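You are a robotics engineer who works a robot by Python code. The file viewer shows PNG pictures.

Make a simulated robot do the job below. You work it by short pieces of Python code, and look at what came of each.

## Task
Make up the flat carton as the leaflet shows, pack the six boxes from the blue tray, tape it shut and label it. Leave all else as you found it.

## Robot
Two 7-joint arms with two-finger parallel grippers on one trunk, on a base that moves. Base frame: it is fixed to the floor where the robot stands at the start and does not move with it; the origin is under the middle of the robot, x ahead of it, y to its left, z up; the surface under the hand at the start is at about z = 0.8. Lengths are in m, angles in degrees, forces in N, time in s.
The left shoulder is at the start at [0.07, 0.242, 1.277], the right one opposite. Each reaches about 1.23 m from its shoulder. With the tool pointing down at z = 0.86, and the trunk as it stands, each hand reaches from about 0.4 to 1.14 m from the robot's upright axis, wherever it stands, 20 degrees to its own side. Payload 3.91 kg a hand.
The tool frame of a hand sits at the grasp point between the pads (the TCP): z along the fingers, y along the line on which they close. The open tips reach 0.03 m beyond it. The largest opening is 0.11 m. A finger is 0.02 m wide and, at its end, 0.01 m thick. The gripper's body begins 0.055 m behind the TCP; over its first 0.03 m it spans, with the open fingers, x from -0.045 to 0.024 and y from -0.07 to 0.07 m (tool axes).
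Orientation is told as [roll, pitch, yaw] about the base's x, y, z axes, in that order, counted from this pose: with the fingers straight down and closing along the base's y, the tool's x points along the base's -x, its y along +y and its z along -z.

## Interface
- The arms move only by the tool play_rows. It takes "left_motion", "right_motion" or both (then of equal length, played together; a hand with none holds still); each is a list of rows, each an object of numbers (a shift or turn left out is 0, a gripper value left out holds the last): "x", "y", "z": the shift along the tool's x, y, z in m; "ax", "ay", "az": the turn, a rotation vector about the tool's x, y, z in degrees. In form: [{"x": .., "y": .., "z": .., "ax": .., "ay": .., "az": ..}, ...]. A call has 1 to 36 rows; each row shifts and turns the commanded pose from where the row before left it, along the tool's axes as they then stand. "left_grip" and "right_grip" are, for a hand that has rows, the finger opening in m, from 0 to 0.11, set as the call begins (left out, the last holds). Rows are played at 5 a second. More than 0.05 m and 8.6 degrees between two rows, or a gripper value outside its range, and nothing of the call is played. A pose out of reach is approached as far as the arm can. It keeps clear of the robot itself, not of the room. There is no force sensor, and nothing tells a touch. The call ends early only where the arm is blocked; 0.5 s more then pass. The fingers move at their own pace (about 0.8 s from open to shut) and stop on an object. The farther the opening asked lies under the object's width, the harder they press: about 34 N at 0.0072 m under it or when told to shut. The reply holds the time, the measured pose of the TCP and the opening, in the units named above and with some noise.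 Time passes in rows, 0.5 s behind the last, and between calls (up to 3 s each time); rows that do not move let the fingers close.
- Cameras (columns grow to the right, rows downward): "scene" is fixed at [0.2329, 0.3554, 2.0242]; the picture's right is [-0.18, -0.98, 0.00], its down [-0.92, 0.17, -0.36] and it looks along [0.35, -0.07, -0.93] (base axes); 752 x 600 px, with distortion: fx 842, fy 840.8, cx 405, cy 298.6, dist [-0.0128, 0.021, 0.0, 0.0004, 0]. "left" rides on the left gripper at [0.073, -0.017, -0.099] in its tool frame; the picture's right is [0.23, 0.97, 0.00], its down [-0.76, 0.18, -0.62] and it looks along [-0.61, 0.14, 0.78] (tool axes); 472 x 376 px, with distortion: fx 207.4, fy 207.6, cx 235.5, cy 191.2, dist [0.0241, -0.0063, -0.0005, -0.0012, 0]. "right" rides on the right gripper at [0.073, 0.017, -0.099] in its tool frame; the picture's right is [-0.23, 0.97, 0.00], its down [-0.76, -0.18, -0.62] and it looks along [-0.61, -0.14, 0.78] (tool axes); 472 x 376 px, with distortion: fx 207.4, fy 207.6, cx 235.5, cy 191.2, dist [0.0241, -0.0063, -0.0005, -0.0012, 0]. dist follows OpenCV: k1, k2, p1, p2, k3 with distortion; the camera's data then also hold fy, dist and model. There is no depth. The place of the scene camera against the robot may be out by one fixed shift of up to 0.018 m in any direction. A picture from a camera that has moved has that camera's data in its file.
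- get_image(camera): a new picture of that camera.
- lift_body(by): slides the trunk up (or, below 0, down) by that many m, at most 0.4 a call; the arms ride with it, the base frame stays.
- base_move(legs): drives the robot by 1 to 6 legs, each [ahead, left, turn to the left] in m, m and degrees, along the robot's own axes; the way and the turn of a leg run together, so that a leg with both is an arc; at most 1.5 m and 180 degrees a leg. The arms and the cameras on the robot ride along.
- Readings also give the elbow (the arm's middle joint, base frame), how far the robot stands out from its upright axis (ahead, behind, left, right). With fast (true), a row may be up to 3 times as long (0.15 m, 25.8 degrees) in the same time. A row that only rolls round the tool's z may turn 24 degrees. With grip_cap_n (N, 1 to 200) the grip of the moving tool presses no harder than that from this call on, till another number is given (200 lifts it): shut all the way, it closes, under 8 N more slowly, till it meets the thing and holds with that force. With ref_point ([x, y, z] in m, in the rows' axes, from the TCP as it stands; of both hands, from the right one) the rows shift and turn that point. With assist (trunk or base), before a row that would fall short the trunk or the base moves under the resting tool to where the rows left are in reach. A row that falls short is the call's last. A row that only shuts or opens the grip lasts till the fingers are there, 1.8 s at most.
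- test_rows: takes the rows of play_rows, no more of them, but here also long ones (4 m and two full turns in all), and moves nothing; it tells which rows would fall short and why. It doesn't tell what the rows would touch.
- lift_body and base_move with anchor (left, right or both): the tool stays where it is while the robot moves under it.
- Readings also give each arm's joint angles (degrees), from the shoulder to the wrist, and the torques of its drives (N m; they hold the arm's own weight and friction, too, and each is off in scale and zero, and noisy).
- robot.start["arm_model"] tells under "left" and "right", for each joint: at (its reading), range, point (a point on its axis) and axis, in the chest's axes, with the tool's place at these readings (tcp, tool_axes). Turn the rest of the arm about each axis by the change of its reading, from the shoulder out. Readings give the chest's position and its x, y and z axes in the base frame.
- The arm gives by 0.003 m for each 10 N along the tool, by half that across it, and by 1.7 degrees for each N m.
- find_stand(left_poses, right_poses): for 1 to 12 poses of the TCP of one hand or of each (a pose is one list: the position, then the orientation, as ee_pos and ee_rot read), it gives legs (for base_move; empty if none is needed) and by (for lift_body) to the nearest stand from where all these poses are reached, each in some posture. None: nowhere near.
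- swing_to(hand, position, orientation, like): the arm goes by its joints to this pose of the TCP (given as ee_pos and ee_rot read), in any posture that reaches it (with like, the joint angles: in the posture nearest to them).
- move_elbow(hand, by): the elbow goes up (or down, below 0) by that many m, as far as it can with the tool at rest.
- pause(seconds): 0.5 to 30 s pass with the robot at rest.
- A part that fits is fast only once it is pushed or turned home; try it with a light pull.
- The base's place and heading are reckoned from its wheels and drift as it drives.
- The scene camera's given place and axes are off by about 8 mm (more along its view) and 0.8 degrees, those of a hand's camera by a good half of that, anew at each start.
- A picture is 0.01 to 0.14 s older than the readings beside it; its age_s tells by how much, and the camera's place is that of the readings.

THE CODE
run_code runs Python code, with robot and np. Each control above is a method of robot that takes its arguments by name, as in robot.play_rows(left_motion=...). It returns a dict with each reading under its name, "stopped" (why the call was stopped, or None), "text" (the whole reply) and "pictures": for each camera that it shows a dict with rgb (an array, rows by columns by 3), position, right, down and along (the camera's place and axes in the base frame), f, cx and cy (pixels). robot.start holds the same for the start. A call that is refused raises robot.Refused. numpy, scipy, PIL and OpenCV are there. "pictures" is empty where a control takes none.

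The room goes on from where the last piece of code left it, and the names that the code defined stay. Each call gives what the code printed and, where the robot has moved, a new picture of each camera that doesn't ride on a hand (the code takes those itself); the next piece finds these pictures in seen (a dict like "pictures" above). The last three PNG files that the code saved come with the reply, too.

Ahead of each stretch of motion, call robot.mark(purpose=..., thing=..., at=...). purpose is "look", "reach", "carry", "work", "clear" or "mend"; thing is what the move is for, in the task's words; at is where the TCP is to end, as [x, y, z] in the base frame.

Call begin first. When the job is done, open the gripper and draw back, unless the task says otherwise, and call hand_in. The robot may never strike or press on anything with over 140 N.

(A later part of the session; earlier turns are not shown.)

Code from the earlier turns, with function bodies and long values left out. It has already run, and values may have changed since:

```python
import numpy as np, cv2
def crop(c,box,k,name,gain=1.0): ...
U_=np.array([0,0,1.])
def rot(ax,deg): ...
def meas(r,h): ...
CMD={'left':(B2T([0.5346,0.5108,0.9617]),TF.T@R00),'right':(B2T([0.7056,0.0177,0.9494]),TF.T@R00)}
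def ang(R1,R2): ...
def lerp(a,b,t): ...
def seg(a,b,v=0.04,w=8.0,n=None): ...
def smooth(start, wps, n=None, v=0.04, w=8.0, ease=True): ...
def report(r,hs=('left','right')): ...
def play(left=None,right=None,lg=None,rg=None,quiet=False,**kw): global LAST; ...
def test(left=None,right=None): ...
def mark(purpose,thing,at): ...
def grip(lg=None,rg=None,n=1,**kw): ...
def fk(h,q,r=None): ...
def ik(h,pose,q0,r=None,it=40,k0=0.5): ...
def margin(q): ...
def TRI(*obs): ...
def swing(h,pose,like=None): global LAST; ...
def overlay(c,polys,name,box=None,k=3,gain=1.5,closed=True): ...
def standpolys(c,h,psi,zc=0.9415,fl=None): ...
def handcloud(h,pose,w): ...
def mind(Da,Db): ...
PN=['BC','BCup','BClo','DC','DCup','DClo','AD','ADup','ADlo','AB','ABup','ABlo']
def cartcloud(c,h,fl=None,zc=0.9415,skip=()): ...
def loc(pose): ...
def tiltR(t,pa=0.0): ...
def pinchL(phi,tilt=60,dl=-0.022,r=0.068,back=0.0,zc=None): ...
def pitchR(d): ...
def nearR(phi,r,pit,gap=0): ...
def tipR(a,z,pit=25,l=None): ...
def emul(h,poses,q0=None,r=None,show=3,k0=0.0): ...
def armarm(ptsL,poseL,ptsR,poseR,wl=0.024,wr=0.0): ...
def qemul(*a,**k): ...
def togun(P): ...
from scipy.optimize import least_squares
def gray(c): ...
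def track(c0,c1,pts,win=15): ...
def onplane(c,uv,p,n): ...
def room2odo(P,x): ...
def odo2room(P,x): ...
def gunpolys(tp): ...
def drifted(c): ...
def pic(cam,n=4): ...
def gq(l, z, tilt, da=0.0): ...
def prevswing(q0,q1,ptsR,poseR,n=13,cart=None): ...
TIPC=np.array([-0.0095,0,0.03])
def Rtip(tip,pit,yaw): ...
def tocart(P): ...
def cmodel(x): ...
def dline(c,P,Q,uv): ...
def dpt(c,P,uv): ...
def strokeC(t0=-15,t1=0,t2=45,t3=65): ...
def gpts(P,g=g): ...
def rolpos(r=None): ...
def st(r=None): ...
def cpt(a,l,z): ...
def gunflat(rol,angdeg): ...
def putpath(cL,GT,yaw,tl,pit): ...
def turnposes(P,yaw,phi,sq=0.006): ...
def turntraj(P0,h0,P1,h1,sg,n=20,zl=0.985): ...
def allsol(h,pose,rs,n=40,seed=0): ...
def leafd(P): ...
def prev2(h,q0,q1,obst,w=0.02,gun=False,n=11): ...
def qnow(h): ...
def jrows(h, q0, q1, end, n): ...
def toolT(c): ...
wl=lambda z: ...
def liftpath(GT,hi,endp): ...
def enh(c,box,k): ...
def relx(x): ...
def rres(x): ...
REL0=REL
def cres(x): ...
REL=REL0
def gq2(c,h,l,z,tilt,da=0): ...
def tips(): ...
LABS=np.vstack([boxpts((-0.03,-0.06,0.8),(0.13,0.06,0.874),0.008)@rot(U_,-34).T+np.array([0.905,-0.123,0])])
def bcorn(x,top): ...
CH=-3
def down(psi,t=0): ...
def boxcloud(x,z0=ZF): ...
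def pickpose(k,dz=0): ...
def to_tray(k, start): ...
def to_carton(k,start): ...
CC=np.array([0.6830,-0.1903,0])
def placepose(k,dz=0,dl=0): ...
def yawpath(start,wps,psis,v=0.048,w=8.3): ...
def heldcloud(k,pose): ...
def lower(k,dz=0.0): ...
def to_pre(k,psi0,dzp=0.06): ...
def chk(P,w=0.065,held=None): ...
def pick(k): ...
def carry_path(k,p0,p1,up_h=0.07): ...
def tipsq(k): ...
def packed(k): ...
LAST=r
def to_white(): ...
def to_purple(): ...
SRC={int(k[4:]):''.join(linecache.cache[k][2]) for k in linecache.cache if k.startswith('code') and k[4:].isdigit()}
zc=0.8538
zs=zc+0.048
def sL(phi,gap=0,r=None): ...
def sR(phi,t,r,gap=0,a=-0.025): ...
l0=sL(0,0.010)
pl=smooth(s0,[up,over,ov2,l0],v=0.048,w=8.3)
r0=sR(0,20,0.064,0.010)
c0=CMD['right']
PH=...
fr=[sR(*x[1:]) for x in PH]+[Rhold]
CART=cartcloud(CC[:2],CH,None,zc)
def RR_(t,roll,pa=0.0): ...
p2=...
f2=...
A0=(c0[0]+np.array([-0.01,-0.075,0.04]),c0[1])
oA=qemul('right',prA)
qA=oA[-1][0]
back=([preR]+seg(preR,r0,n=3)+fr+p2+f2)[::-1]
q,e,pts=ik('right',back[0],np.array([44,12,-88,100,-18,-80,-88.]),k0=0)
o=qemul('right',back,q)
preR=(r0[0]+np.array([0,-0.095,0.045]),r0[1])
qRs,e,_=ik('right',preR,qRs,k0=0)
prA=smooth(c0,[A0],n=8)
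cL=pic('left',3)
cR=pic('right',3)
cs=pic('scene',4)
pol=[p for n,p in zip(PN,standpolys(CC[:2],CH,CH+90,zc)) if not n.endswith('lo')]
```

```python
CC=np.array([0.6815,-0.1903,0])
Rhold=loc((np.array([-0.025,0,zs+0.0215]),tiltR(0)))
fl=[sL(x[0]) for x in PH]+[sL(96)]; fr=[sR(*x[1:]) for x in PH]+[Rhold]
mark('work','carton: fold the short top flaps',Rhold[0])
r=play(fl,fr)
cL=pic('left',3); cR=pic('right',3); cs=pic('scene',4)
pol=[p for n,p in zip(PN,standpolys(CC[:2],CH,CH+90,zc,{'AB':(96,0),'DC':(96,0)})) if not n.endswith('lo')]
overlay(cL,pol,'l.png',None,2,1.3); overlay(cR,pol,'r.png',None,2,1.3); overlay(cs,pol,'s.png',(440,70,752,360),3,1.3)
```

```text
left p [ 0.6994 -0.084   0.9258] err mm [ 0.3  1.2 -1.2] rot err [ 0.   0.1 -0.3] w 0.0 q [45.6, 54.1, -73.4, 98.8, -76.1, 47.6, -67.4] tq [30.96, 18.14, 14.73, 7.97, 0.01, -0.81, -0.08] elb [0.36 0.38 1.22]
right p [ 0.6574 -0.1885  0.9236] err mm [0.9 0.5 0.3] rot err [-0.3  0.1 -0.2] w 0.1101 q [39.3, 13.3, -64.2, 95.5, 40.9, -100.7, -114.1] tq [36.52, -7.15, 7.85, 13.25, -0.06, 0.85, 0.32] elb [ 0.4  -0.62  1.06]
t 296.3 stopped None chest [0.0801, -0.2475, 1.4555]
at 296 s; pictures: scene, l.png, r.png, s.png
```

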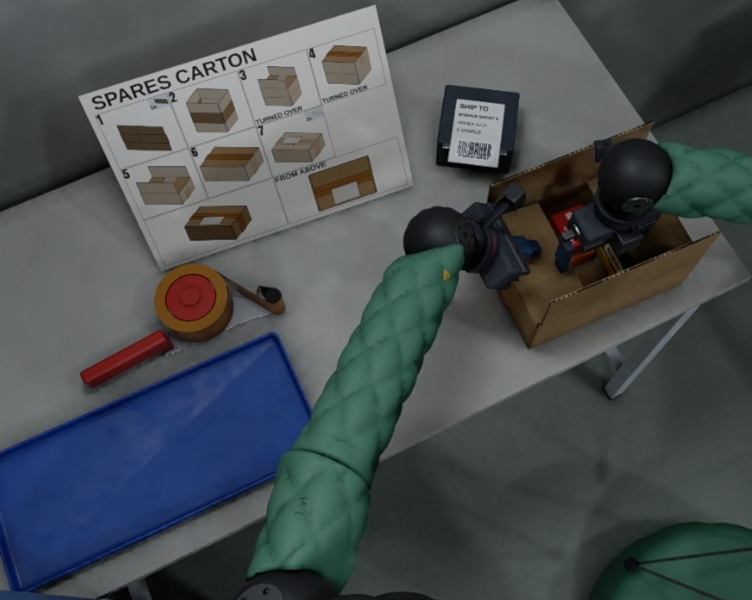

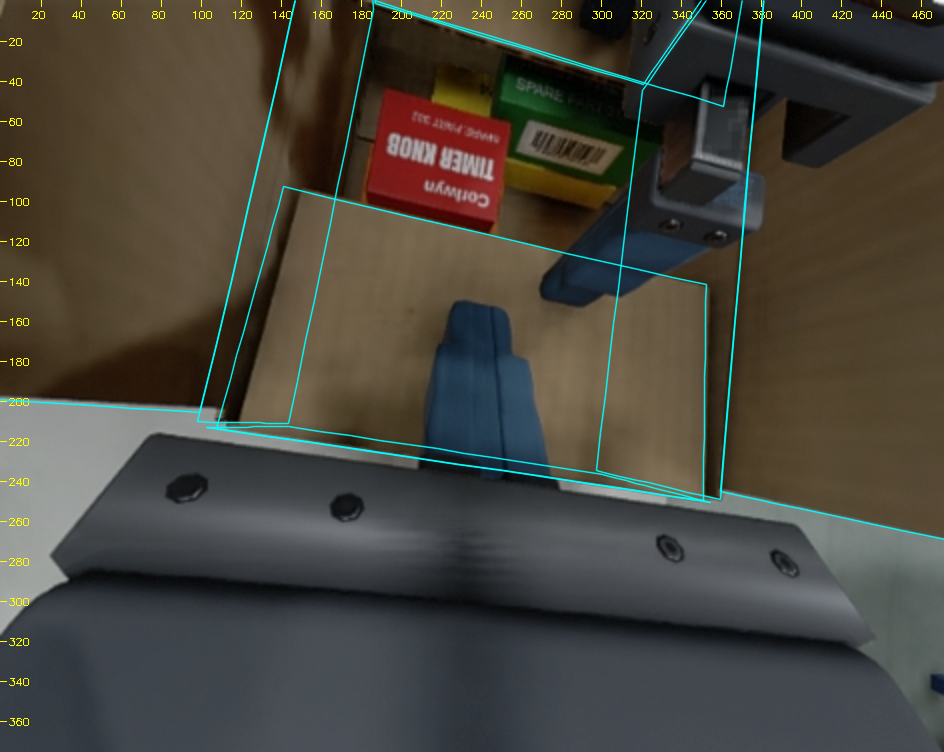

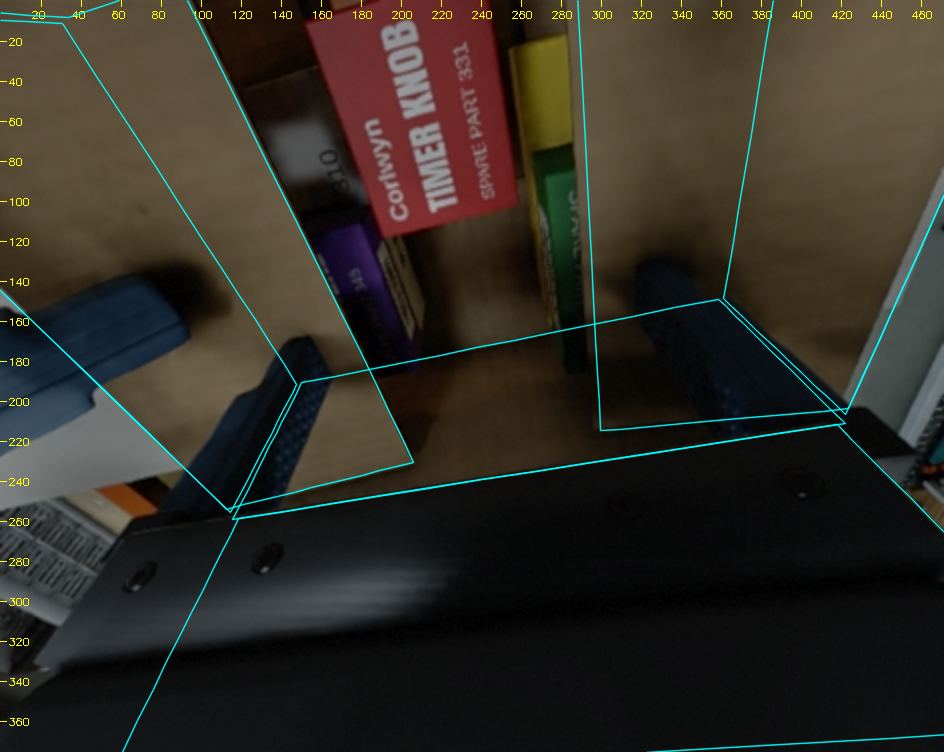

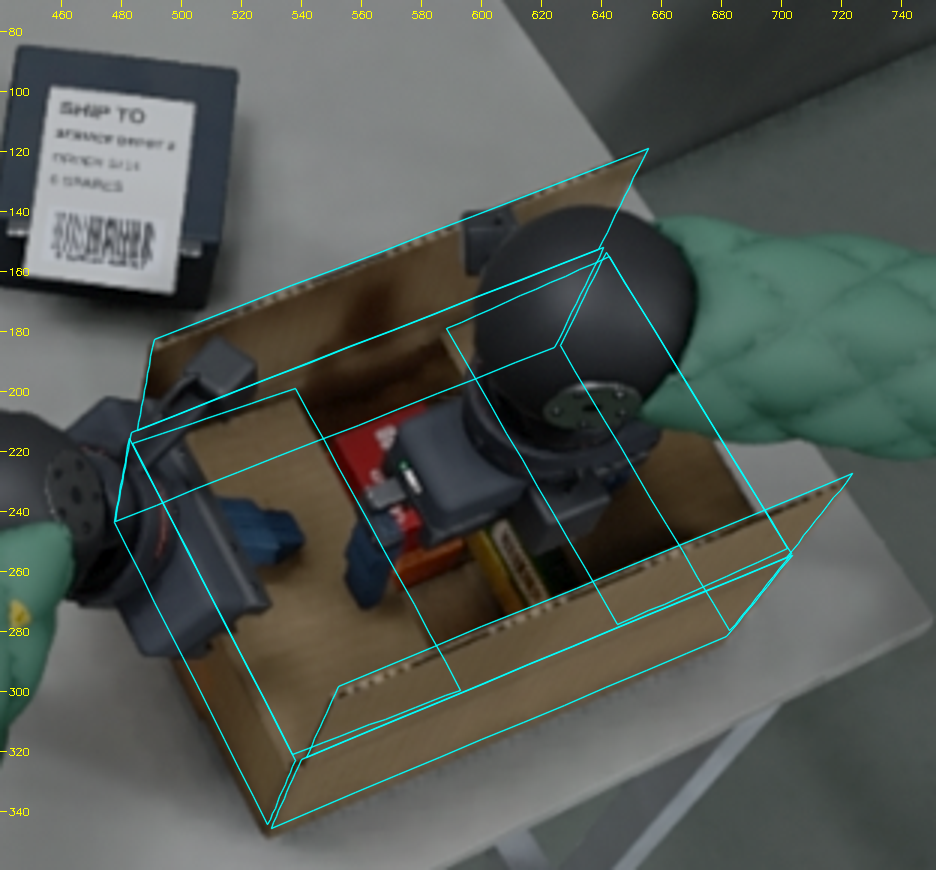

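```python
CC=np.array([0.6793,-0.1903,0])
pre=pinchL(1.5,back=0.072); g=pinchL(1.5); p,R=CMD['left']
pl=smooth(CMD['left'],[(p-R[:,2]*0.085+U_*0.012,lerp(CMD['left'],pre,0.4)[1]),(pre[0]+np.array([-0.02,0.006,0]),pre[1]),pre],v=0.035)
K=cartcloud(CC[:2],CH,{'AB':(96,0),'DC':(96,0),'BC':(1.5,0)},zc); HRc=handcloud('right',meas(LAST,'right'),0.11)
print([(mind(handcloud('left',q,0.026),K)[0][0],mind(handcloud('left',q,0.026),HRc)[0][0]) for q in pl])
phs=[7,15,23,31,39,47,55,63,70,76]; fl=[pinchL(x) for x in phs]
o=emul('left',pl+seg(pre,g,n=3)+fl,show=4)
for x,q in list(zip(phs,fl))[1::2]:
    H=handcloud('left',q,0.003); K=cartcloud(CC[:2],CH,{'AB':(97,0),'DC':(97,0),'BC':(x,0)},zc,skip=('BCup',)); print(x,mind(H,K)[:2],mind(H,HRc)[0],mind(H,{'lab':LABS})[0],'leaf %.3f'%leafd(np.vstack(list(H.values()))))
t_=test(pl+seg(pre,g,n=3)+fl); assert 'every row' in t_['text']
mark('reach','carton: far long top flap',g[0])
r=play(pl,None,0.026)
cL=pic('left',3); pol=[p for n,p in zip(PN,standpolys(CC[:2],CH,CH+90,zc,{'AB':(96,0),'DC':(96,0),'BC':(1.5,0)})) if not n.endswith('lo')]
overlay(cL,pol,'l.png',None,3,1.3)
```

```text
[(15, 21), (38, 38), (52, 57), (28, 68), (14, 82), (18, 89)]
0 [ 45.  55. -72.  98. -73.  49. -70.] err 0.000 m 46 elb [0.35 0.38 1.22] (np.float64(0.186), 'beam_hi')
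4 [ 44.  55. -63.  89. -54.  56. -86.] err 0.000 m 55 elb [0.35 0.38 1.22] (np.float64(0.186), 'beam_hi')
8 [ 44.  48. -65.  87. -57.  53. -85.] err 0.000 m 57 elb [0.38 0.34 1.19] (np.float64(0.215), 'table')
12 [  33.   52.  -57.   96.  -60.   36. -110.] err 0.000 m 48 elb [0.31 0.37 1.17] (np.float64(0.192), 'table')
16 [  15.   46.  -40.   97.  -55.   30. -152.] err 0.000 m 20 elb [0.23 0.34 1.09] (np.float64(0.126), 'table')
18 [   8.   40.  -30.   95.  -52.   34. -171.] err 0.000 m 1 elb [0.19 0.3  1.04] (np.float64(0.091), 'table')
left min clearance (np.float64(0.091), 'table') at 18 min margin 1 max err 0.000
15 [(44, 'fing', 'BC'), (49, 'fing', 'ABup')] (58, 'fing', 'body') (115, 'fing', 'lab') leaf 0.181
31 [(41, 'fing', 'ABup'), (44, 'fing', 'BC')] (46, 'fing', 'body') (122, 'fing', 'lab') leaf 0.207
47 [(32, 'body', 'AB'), (32, 'body', 'ABup')] (45, 'fing', 'fing') (127, 'fing', 'lab') leaf 0.226
63 [(9, 'body', 'AB'), (9, 'body', 'ABup')] (40, 'fing', 'fing') (131, 'fing', 'lab') leaf 0.230
76 [(2, 'fing', 'AB'), (2, 'fing', 'ABup')] (39, 'fing', 'fing') (130, 'fing', 'lab') leaf 0.223
every row is in reach
left p [ 0.7754 -0.0284  1.008 ] err mm [-1.3 -0.6 -0.8] rot err [0.3 0.1 0.1] w 0.026 q [44.4, 54.3, -62.5, 89.8, -54.2, 56.3, -85.2] tq [32.43, 20.76, 15.57, 7.8, 0.18, -0.67, -0.06] elb [0.35 0.38 1.22]
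t 298.0 stopped None chest [0.0812, -0.2475, 1.4559]
at 298 s; pictures: scene, l.png
```

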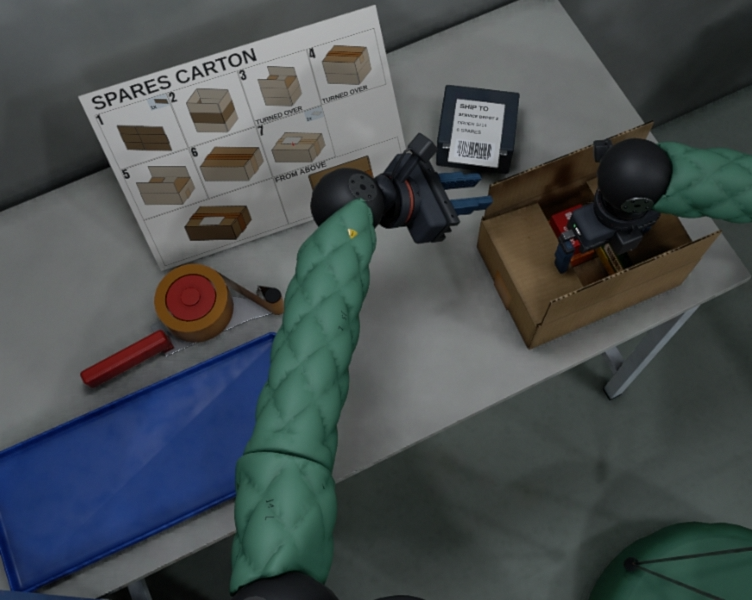

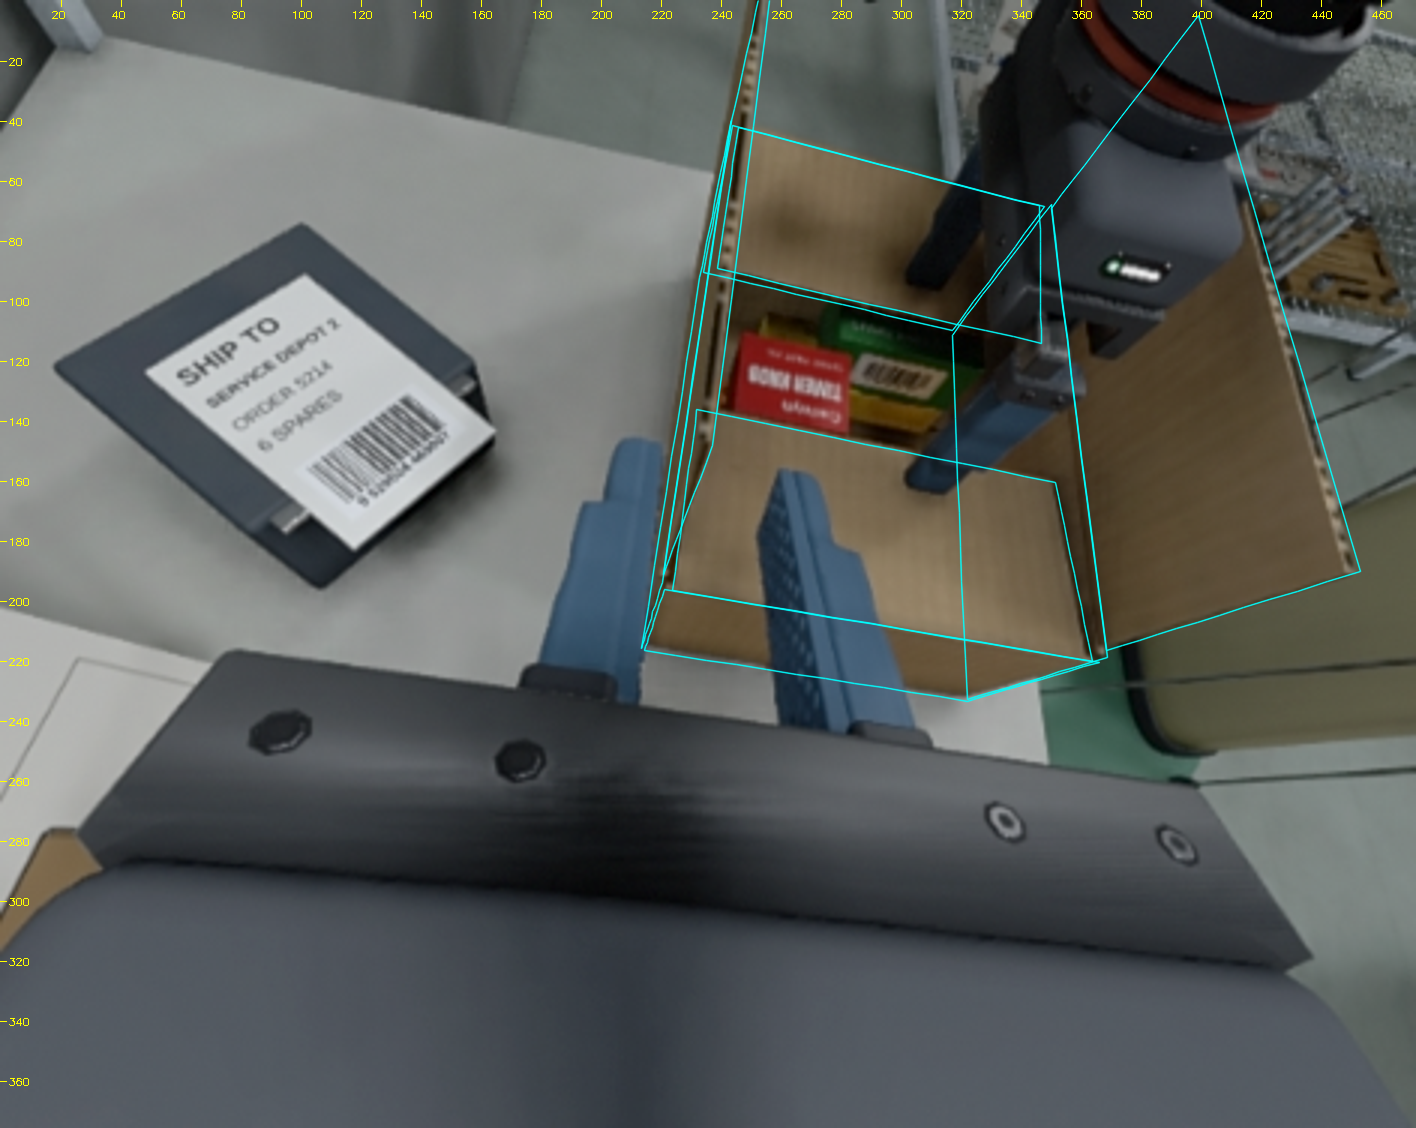

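```python
g=pinchL(0.3)
play(seg(CMD['left'],pinchL(0.3,back=0.05),n=1)+seg(pinchL(0.3,back=0.05),g,n=3),None,quiet=True)
r=grip(lg=0.0,grip_cap_n=200)
fl=[pinchL(x) for x in (7,15,23,31,39,47,55,62,68,73)]
mark('work','carton: fold the far long top flap',fl[-1][0])
r=play(fl,None); report(r,['right'])
cL=pic('left',3); cR=pic('right',3); cs=pic('scene',4)
pol=[p for n,p in zip(PN,standpolys(CC[:2],CH,CH+90,zc,{'AB':(96,0),'DC':(96,0),'BC':(73,0)})) if not n.endswith('lo')]
overlay(cL,pol,'l.png',None,2,1.3); overlay(cR,pol,'r.png',None,2,1.3); overlay(cs,pol,'s.png',(440,70,752,360),3,1.3)
```

```text
left p [ 0.7758 -0.091   0.9729] err mm [-0.  -0.8  0.1] rot err [0.  0.1 0.1] w 0.003 q [44.6, 49.2, -65.3, 88.2, -56.6, 53.0, -83.1] tq [34.3, 18.36, 15.13, 9.12, 0.21, -0.86, -0.14] elb [0.37 0.35 1.2 ]
t 299.7 stopped None chest [0.0812, -0.2477, 1.4556]
left p [ 0.7105 -0.0854  0.925 ] err mm [-0.7  1.4  0.3] rot err [0.2 0.3 0.2] w 0.003 q [8.2, 41.6, -31.1, 97.2, -55.2, 32.8, -164.9] tq [20.83, 24.93, 11.66, 11.56, -0.09, -0.52, -0.07] elb [0.18 0.31 1.05]
t 302.2 stopped None chest [0.0806, -0.25, 1.4574]
right p [ 0.6584 -0.1868  0.9228] err mm [ 1.9  2.1 -0.5] rot err [ 0.1 -0.   0.1] w 0.11 q [39.3, 13.2, -64.3, 95.3, 40.9, -100.3, -114.4] tq [36.53, -5.14, 9.16, 12.15, -0.22, -0.3, 0.09] elb [ 0.4  -0.62  1.05]
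t 302.2 stopped None chest [0.0806, -0.25, 1.4574]
at 302 s; pictures: scene, l.png, r.png, s.png
```

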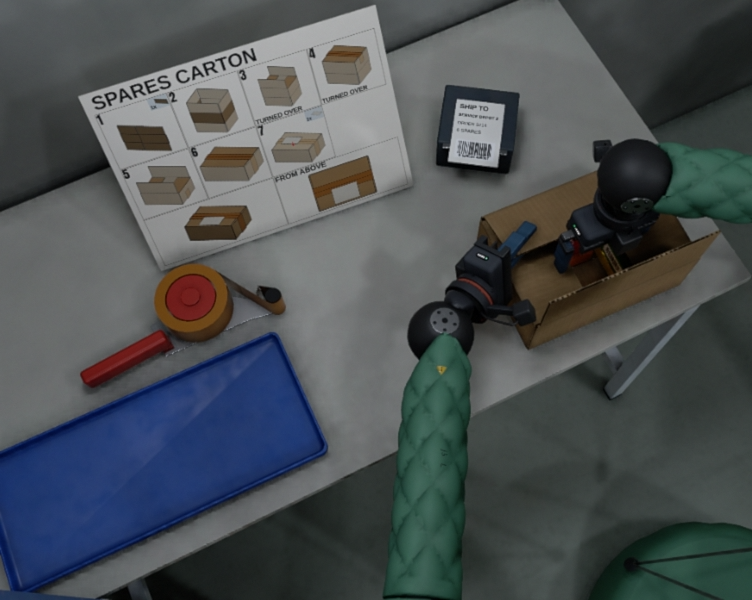

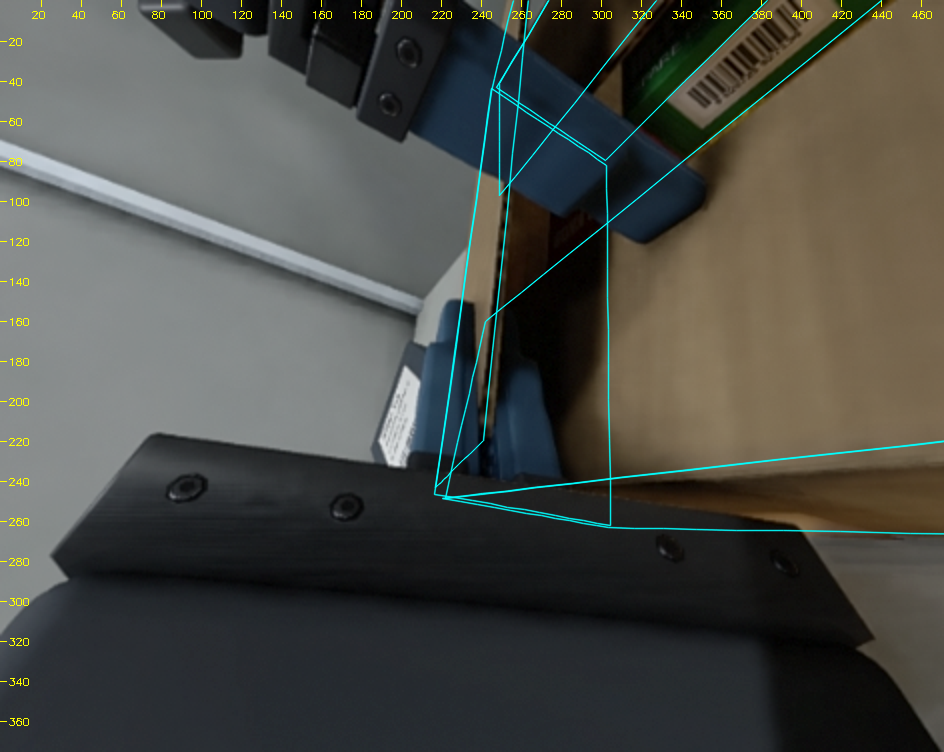

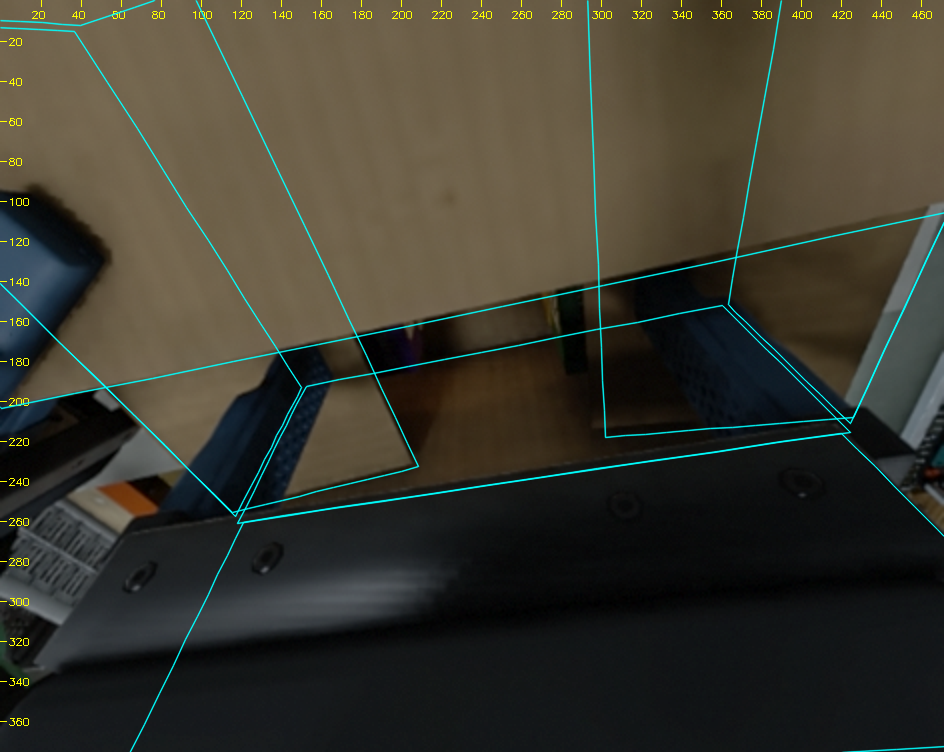

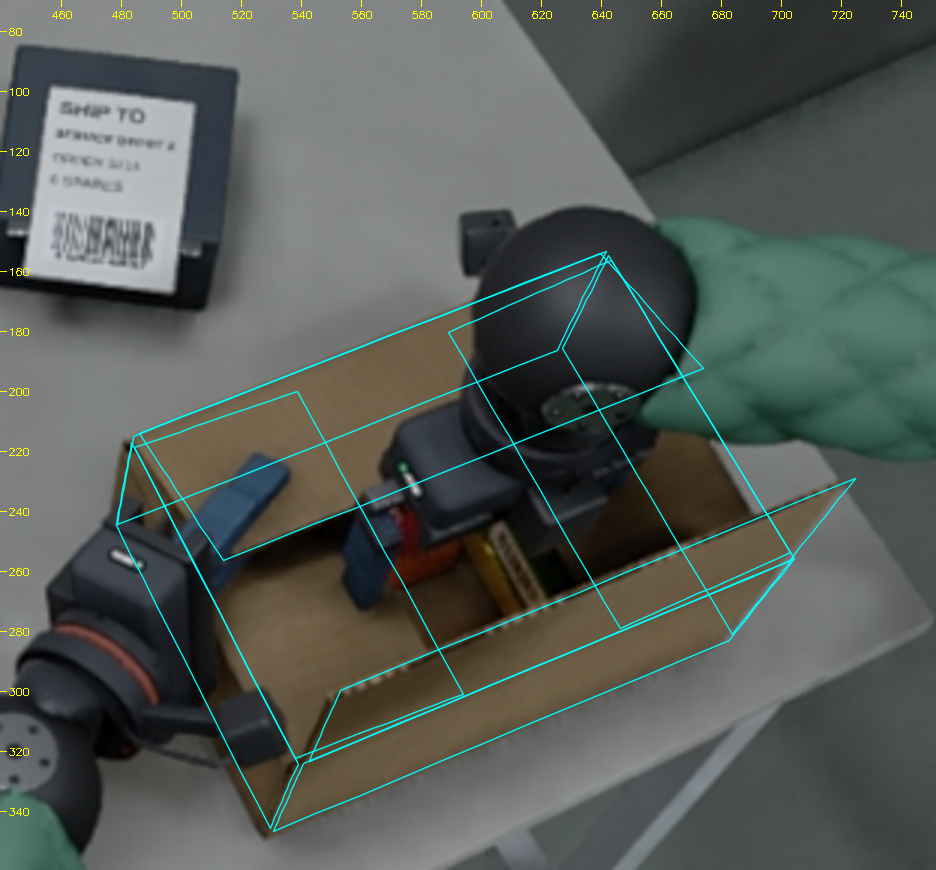

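```python
CC=np.array([0.6790,-0.1870,0]); LR=0.04
st0=nearR(0,0.066,48,0.012); p,R=CMD['right']
pr=smooth(CMD['right'],[(p+np.array([0,0,0.07]),R),(cpt(-0.05,0.015,zs+0.155),rot(U_,CH)@pitchR(75)),(st0[0]+np.array([-0.003,0,0.055]),rot(U_,CH)@pitchR(52)),st0],v=0.04)
F=((0,.066,48),(10,.066,46),(22,.068,43),(35,.071,39),(47,.075,35),(58,.08,31),(67,.084,28))
fr=[nearR(*x) for x in F]
HLc=handcloud('left',meas(LAST,'left'),0.003)
K=cartcloud(CC[:2],CH,{'AB':(90,0),'DC':(90,0),'BC':(73,0)},zc,skip=('ABup','DCup','AB','DC'))
print([(mind(handcloud('right',q,0.06),K)[0][0],mind(handcloud('right',q,0.11),HLc)[0][0]) for q in pr])
for q,x in zip(fr,F):
    K=cartcloud(CC[:2],CH,{'AD':(x[0],0),'BC':(73,0)},zc,skip=('ABup','DCup')); H=handcloud('right',q,0); print(x,[m for m in mind(H,K) if m[1]!='fing'][0],mind(H,HLc)[0],mind({'AD':K['ADup']},HLc)[0])
o=emul('right',pr+fr,show=5); t_=test(None,pr+fr)
ptsL=fk('left',qnow('left'))[2]; print(np.array([armarm(ptsL,meas(LAST,'left'),x[2],q,0.003,0.0) for x,q in zip(o,pr+fr)]).min(0))
assert 'every row' in t_['text']
mark('reach','carton: near long top flap',st0[0])
play(None,pr[:2],quiet=True); play(None,pr[2:],None,0.0,quiet=True)
mark('work','carton: fold the near long top flap',fr[-1][0])
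r=play(None,fr); report(r,['left'])
cL=pic('left',3); cR=pic('right',3); cs=pic('scene',4)
pol=[p for n,p in zip(PN,standpolys(CC[:2],CH,CH+90,zc,{'AB':(90,0),'DC':(90,0),'BC':(73,0),'AD':(67,0)})) if not n.endswith('lo') and n not in ('ABup','DCup')]
crop(cL,(0,0,472,376),2,'l.png',1.4); overlay(cR,pol,'r.png',None,3,1.3); overlay(cs,pol,'s.png',(440,70,752,360),3,1.3)
```

```text
[(18, 42), (29, 51), (50, 70), (46, 71), (34, 63), (26, 54), (32, 51), (14, 37), (13, 35)]
(0, 0.066, 48) (73, 'body', 'ADup') (82, 'body', 'cam') (9, 'AD', 'cam')
(10, 0.066, 46) (77, 'body', 'ADup') (75, 'body', 'cam') (10, 'AD', 'cam')
(22, 0.068, 43) (82, 'body', 'ADup') (66, 'body', 'cam') (17, 'AD', 'cam')
(35, 0.071, 39) (86, 'body', 'ADup') (53, 'body', 'cam') (29, 'AD', 'cam')
(47, 0.075, 35) (81, 'body', 'ADup') (44, 'body', 'cam') (16, 'AD', 'body')
(58, 0.08, 31) (69, 'body', 'AD') (39, 'body', 'cam') (11, 'AD', 'body')
(67, 0.084, 28) (53, 'body', 'AD') (36, 'body', 'cam') (11, 'AD', 'body')
0 [  40.   13.  -64.   95.   42. -102. -114.] err 0.000 m 13 elb [ 0.41 -0.62  1.06] (np.float64(0.234), 'table')
5 [  43.   14.  -74.  116.   18. -106. -101.] err 0.000 m 9 elb [ 0.42 -0.62  1.08] (np.float64(0.278), 'table')
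10 [ 43.  15. -85. 114.  -0. -99. -95.] err 0.000 m 16 elb [ 0.41 -0.63  1.07] (np.float64(0.257), 'table')
15 [ 45.  15. -91. 105. -18. -90. -89.] err 0.000 m 25 elb [ 0.42 -0.63  1.08] (np.float64(0.206), 'table')
right min clearance (np.float64(0.206), 'table') at 15 min margin 8 max err 0.000
every row is in reach
[0.167 0.109 0.113 0.036]
right p [ 0.6365 -0.145   0.958 ] err mm [-1.1 -0.3 -0.6] rot err [-0.1  0.1  0.2] w 0.0 q [48.7, 15.3, -95.0, 106.4, -14.9, -92.1, -85.6] tq [37.4, -4.7, 13.69, 10.58, -0.89, 0.02, 0.41] elb [ 0.44 -0.64  1.11]
t 306.8 stopped None chest [0.0808, -0.2482, 1.4566]
left p [ 0.7136 -0.0846  0.9246] err mm [ 2.4  2.3 -0.1] rot err [0.2 0.1 0.9] w 0.003 q [8.1, 41.4, -30.9, 97.2, -55.3, 32.0, -165.0] tq [17.56, 21.46, 8.99, 14.34, 0.03, 1.23, -0.39] elb [0.18 0.31 1.05]
t 306.8 stopped None chest [0.0808, -0.2482, 1.4566]
at 307 s; pictures: scene, l.png, r.png, s.png
```

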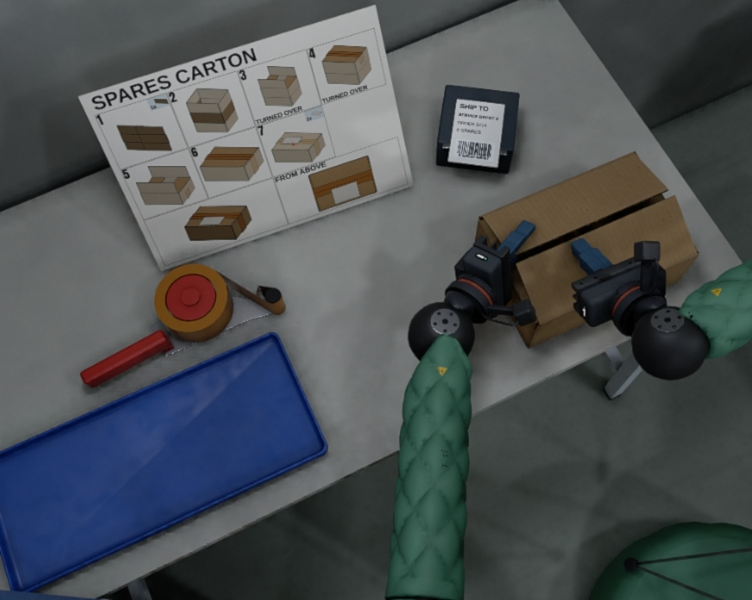

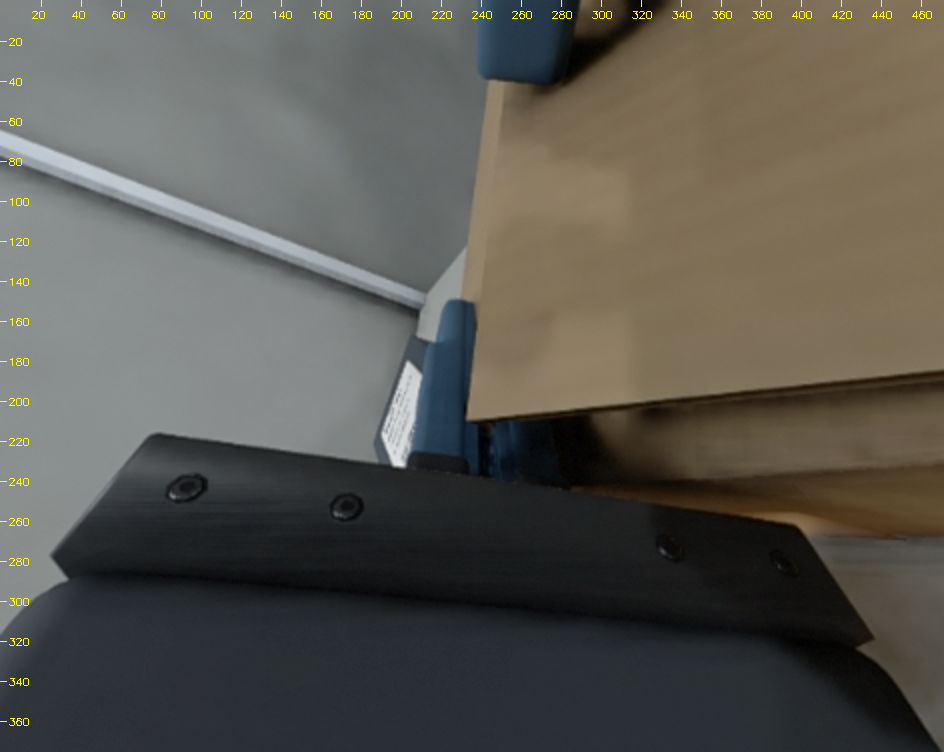

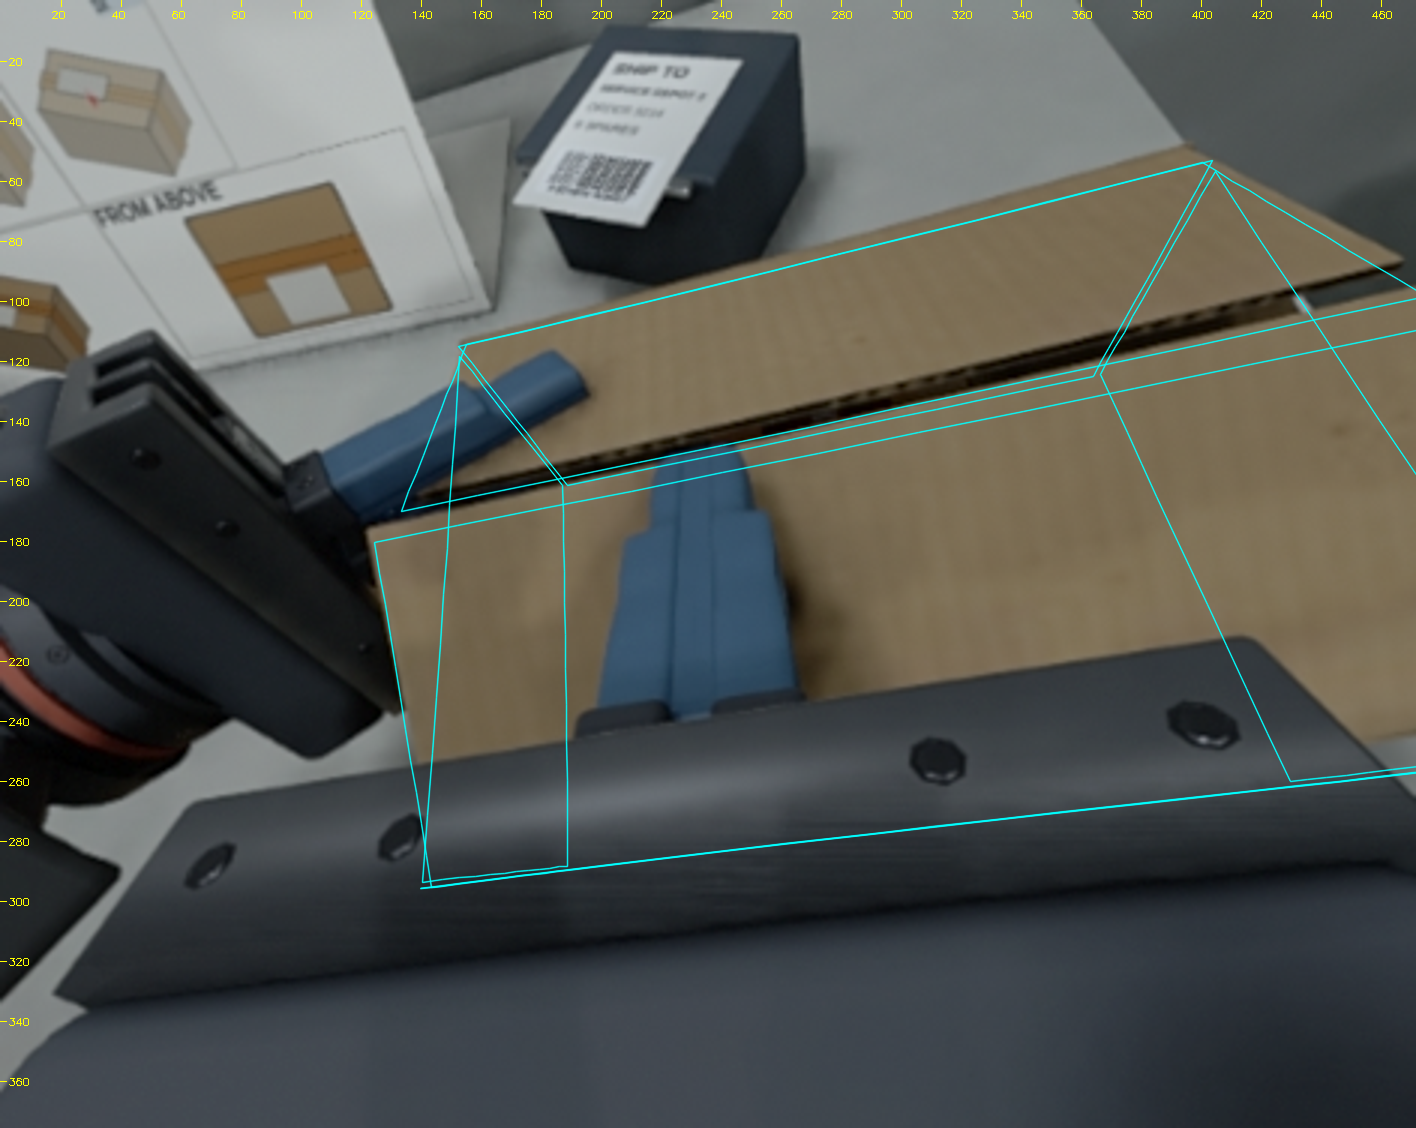

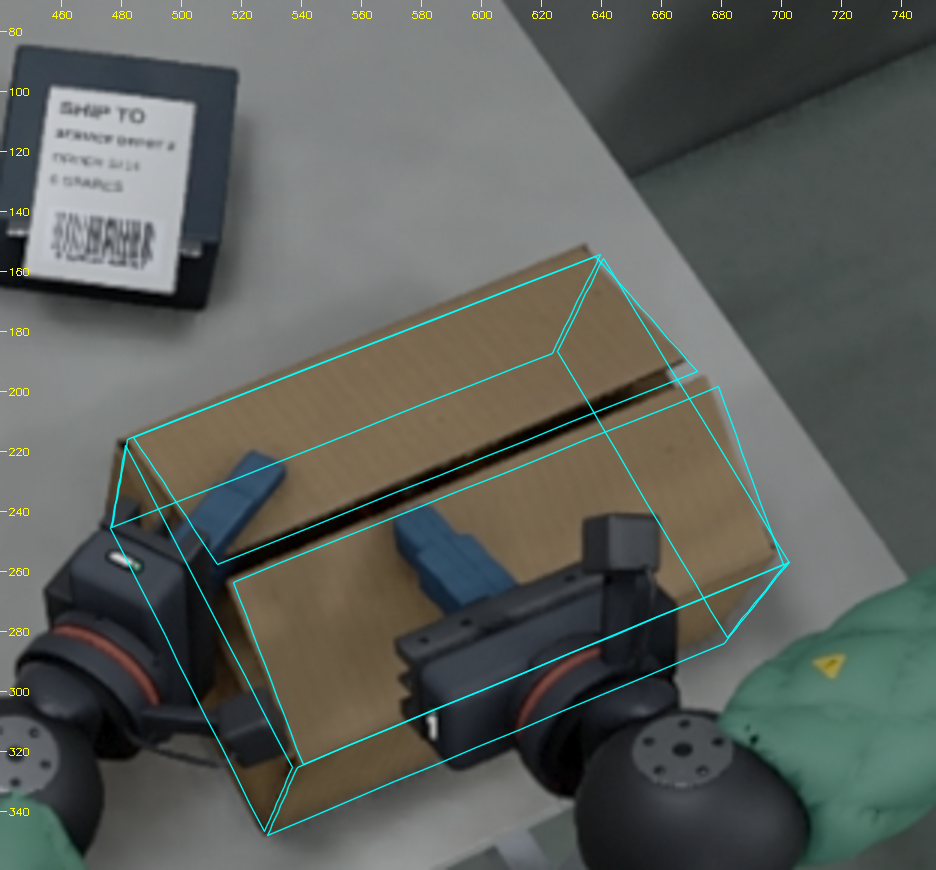

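```python
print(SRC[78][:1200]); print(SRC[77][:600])
def cres(x):
    m=cmodel(x); r=[]
    r+=list(dpt(cs,m['fw'][1],(634.3,151.3)))+list(dpt(cs,m['fw'][0],(478.8,216.3)))
    r+=list(dpt(cs,m['ff'][2],(668,190)))+list(dpt(cs,m['nf'][2],(674.3,195)))+list(dpt(cs,m['nf'][3],(515.5,264)))
    w=0.5
    r+=list(w*dpt(cR,m['fw'][1],(395,47.5)))+list(w*dpt(cR,m['fw'][0],(152,112.5)))+list(w*dpt(cR,m['ff'][2],(467,86)))+list(w*dpt(cR,m['nf'][3],(122,175)))
    r+=[w*dline(cR,m['ff'][2],m['ff'][3],(160,160.5)),w*dline(cR,m['nf'][2],m['nf'][3],(440,101))]
    r+=[(x[4]-0.9065)/0.003,x[7]/1,x[8]/1,x[3]/0.002]
    return np.array(r)
s=least_squares(cres,[0.682,-0.185,-2.3,0,0.9065,23,17,0,0],x_scale=[.001,.001,1,.001,.001,1,1,1,1]); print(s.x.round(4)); print(cres(s.x).round(1))
m=cmodel(s.x); CC=np.r_[s.x[:2],0]; CH=s.x[2]; print(tocart(m['ff']),tocart(m['nf']))
p,R=meas(LAST,'right'); print('R tip',tocart(p+R@TIPC))
```

```text
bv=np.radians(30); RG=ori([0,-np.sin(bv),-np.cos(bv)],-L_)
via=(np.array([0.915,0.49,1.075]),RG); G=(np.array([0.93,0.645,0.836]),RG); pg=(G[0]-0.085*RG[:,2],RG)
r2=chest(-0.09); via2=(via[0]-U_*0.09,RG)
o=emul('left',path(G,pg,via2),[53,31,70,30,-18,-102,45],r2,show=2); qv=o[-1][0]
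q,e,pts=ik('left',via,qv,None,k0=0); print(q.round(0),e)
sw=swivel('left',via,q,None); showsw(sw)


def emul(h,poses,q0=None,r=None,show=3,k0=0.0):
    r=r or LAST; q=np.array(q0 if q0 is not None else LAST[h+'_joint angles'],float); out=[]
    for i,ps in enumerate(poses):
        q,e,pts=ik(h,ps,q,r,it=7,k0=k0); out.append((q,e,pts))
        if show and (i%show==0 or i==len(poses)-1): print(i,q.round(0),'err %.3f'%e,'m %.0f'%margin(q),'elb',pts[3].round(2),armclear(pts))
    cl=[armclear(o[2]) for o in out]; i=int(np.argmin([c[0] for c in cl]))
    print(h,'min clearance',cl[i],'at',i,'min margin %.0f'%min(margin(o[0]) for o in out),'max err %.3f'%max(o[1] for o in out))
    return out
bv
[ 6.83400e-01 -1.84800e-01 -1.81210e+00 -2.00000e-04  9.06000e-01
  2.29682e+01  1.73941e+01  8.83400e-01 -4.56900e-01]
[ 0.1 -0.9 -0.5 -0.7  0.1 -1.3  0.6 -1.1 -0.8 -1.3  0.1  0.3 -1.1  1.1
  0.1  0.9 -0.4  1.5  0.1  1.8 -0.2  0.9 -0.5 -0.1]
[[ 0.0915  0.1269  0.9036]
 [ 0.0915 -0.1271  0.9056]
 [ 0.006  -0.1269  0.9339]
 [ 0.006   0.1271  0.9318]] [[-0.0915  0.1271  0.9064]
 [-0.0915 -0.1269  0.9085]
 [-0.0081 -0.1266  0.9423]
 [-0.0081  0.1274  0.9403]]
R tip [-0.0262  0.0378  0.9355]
at 307 s; pictures: none, as the robot has not moved
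```

```python
LR=0.038
r=play(None,[tipR(-0.012,0.9395,27),tipR(0.002,0.9375,26),tipR(0.014,0.9318),tipR(0.014,0.929)]); report(r,['left'])
cR=pic('right',3); crop(cR,(100,60,360,240),4,'r.png',1.5)
zt=0.9065; DA=0.0
print(REL[0],REL0[0],ang(REL[1],REL0[1]))
def topstroke():
    W=[(-0.160,-0.051,-15),(-0.140,-0.051,-15),(-0.140,-0.02,-14),(-0.140,0.0,-10),(-0.134,0.019,0),(-0.108,0.010,4),(-0.06,0.009,8),(0,0.009,21),(0.06,0.009,34),(0.108,0.009,45),(0.137,0.005,57),(0.145,-0.007,65),(0.133,-0.012,70),(0.133,-0.05,70),(0.136,-0.05,50),(0.14,-0.05,31),(0.175,-0.045,46)]
    return [gq(l,zt+z,t,DA) for l,z,t in W]
TS=topstroke()
for seed in ([75,12,-117,110,0,-101,-78],[55,25,-90,110,-20,-100,-100]):
    q,e,pts=ik('left',TS[0],np.array(seed,float),k0=0); print('start',q.round(0),round(e,4)); o=emul('left',TS,q,show=2)
```

```text
right p [ 0.677  -0.1477  0.9508] err mm [ 1.6 -1.2  0.5] rot err [-0.2  0.  -0.1] w 0.0 q [49.8, 15.1, -95.1, 102.2, -16.9, -87.7, -84.9] tq [37.03, -5.89, 12.55, 10.71, -0.54, 0.35, 0.31] elb [ 0.45 -0.64  1.11]
t 307.8 stopped None chest [0.081, -0.2485, 1.4565]
left p [ 0.7111 -0.0855  0.9243] err mm [-0.1  1.3 -0.4] rot err [0.1 0.2 0.5] w 0.003 q [8.1, 41.4, -30.9, 97.2, -55.2, 32.4, -165.1] tq [18.54, 22.33, 9.35, 14.39, -0.19, -0.04, -0.15] elb [0.18 0.31 1.05]
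t 307.8 stopped None chest [0.081, -0.2485, 1.4565]
[0.0295616  0.19822791 0.0113    ] [0.0295616  0.19822791 0.0113    ] 0.0
start [  74.   10. -116.  107.    1. -102.  -78.] 0.0
0 [  74.   10. -116.  107.    1. -102.  -78.] err 0.000 m 13 elb [0.6  0.01 1.3 ] (np.float64(0.254), 'table')
2 [  77.   13. -115.  112.    2. -103.  -78.] err 0.000 m 12 elb [0.6  0.04 1.32] (np.float64(0.286), 'table')
4 [  78.   23. -111.  120.   -0.  -98.  -71.] err 0.000 m 17 elb [0.59 0.12 1.34] (np.float64(0.339), 'table')
6 [  77.   36. -113.  126.   -7.  -89.  -64.] err 0.000 m 18 elb [0.54 0.24 1.34] (np.float64(0.314), 'beam_hi')
8 [  73.   64. -113.  128.  -26.  -59.  -37.] err 0.000 m 16 elb [0.36 0.43 1.37] (np.float64(0.121), 'beam_hi')
10 [  63.   76. -108.  118.  -55.  -41.    8.] err 0.000 m 26 elb [0.25 0.48 1.37] (np.float64(0.072), 'beam_hi')
12 [  57.   73. -107.  111.  -70.  -44.   33.] err 0.000 m 33 elb [0.26 0.47 1.35] (np.float64(0.08), 'beam_hi')
14 [  61.   72. -108.  117.  -52.  -44.   -1.] err 0.000 m 27 elb [0.28 0.47 1.35] (np.float64(0.085), 'beam_hi')
16 [  62.   75. -108.  117.  -51.  -42.   -5.] err 0.000 m 27 elb [0.26 0.48 1.37] (np.float64(0.074), 'beam_hi')
left min clearance (np.float64(0.072), 'beam_hi') at 10 min margin 12 max err 0.000
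start [  53.   16.  -93.  107.  -19.  -99. -102.] 0.0
0 [  53.   16.  -93.  107.  -19.  -99. -102.] err 0.000 m 16 elb [0.51 0.06 1.13] (np.float64(0.254), 'table')
2 [  54.   18.  -91.  112.  -17.  -99. -103.] err 0.000 m 16 elb [0.51 0.09 1.15] (np.float64(0.285), 'table')
4 [ 53.  26. -85. 120. -15. -94. -95.] err 0.000 m 21 elb [0.49 0.16 1.16] (np.float64(0.277), 'tray')
6 [ 50.  39. -83. 126. -16. -85. -87.] err 0.000 m 18 elb [0.44 0.26 1.17] (np.float64(0.291), 'tray')
8 [ 39.  65. -74. 128. -22. -53. -54.] err 0.000 m 16 elb [0.28 0.44 1.26] (np.float64(0.122), 'beam_hi')
10 [ 24.  75. -63. 118. -52. -33.  -3.] err 0.000 m 26 elb [0.19 0.48 1.31] (np.float64(0.071), 'beam_hi')
12 [ 17.  72. -59. 111. -73. -32.  27.] err 0.000 m 33 elb [0.18 0.47 1.27] (np.float64(0.086), 'beam_hi')
14 [ 23.  71. -63. 117. -49. -34. -14.] err 0.000 m 27 elb [0.2  0.47 1.27] (np.float64(0.09), 'beam_hi')
16 [ 23.  74. -63. 117. -47. -33. -17.] err 0.000 m 27 elb [0.19 0.48 1.3 ] (np.float64(0.074), 'beam_hi')
left min clearance (np.float64(0.071), 'beam_hi') at 10 min margin 14 max err 0.000
at 308 s; pictures: scene, r.png
```

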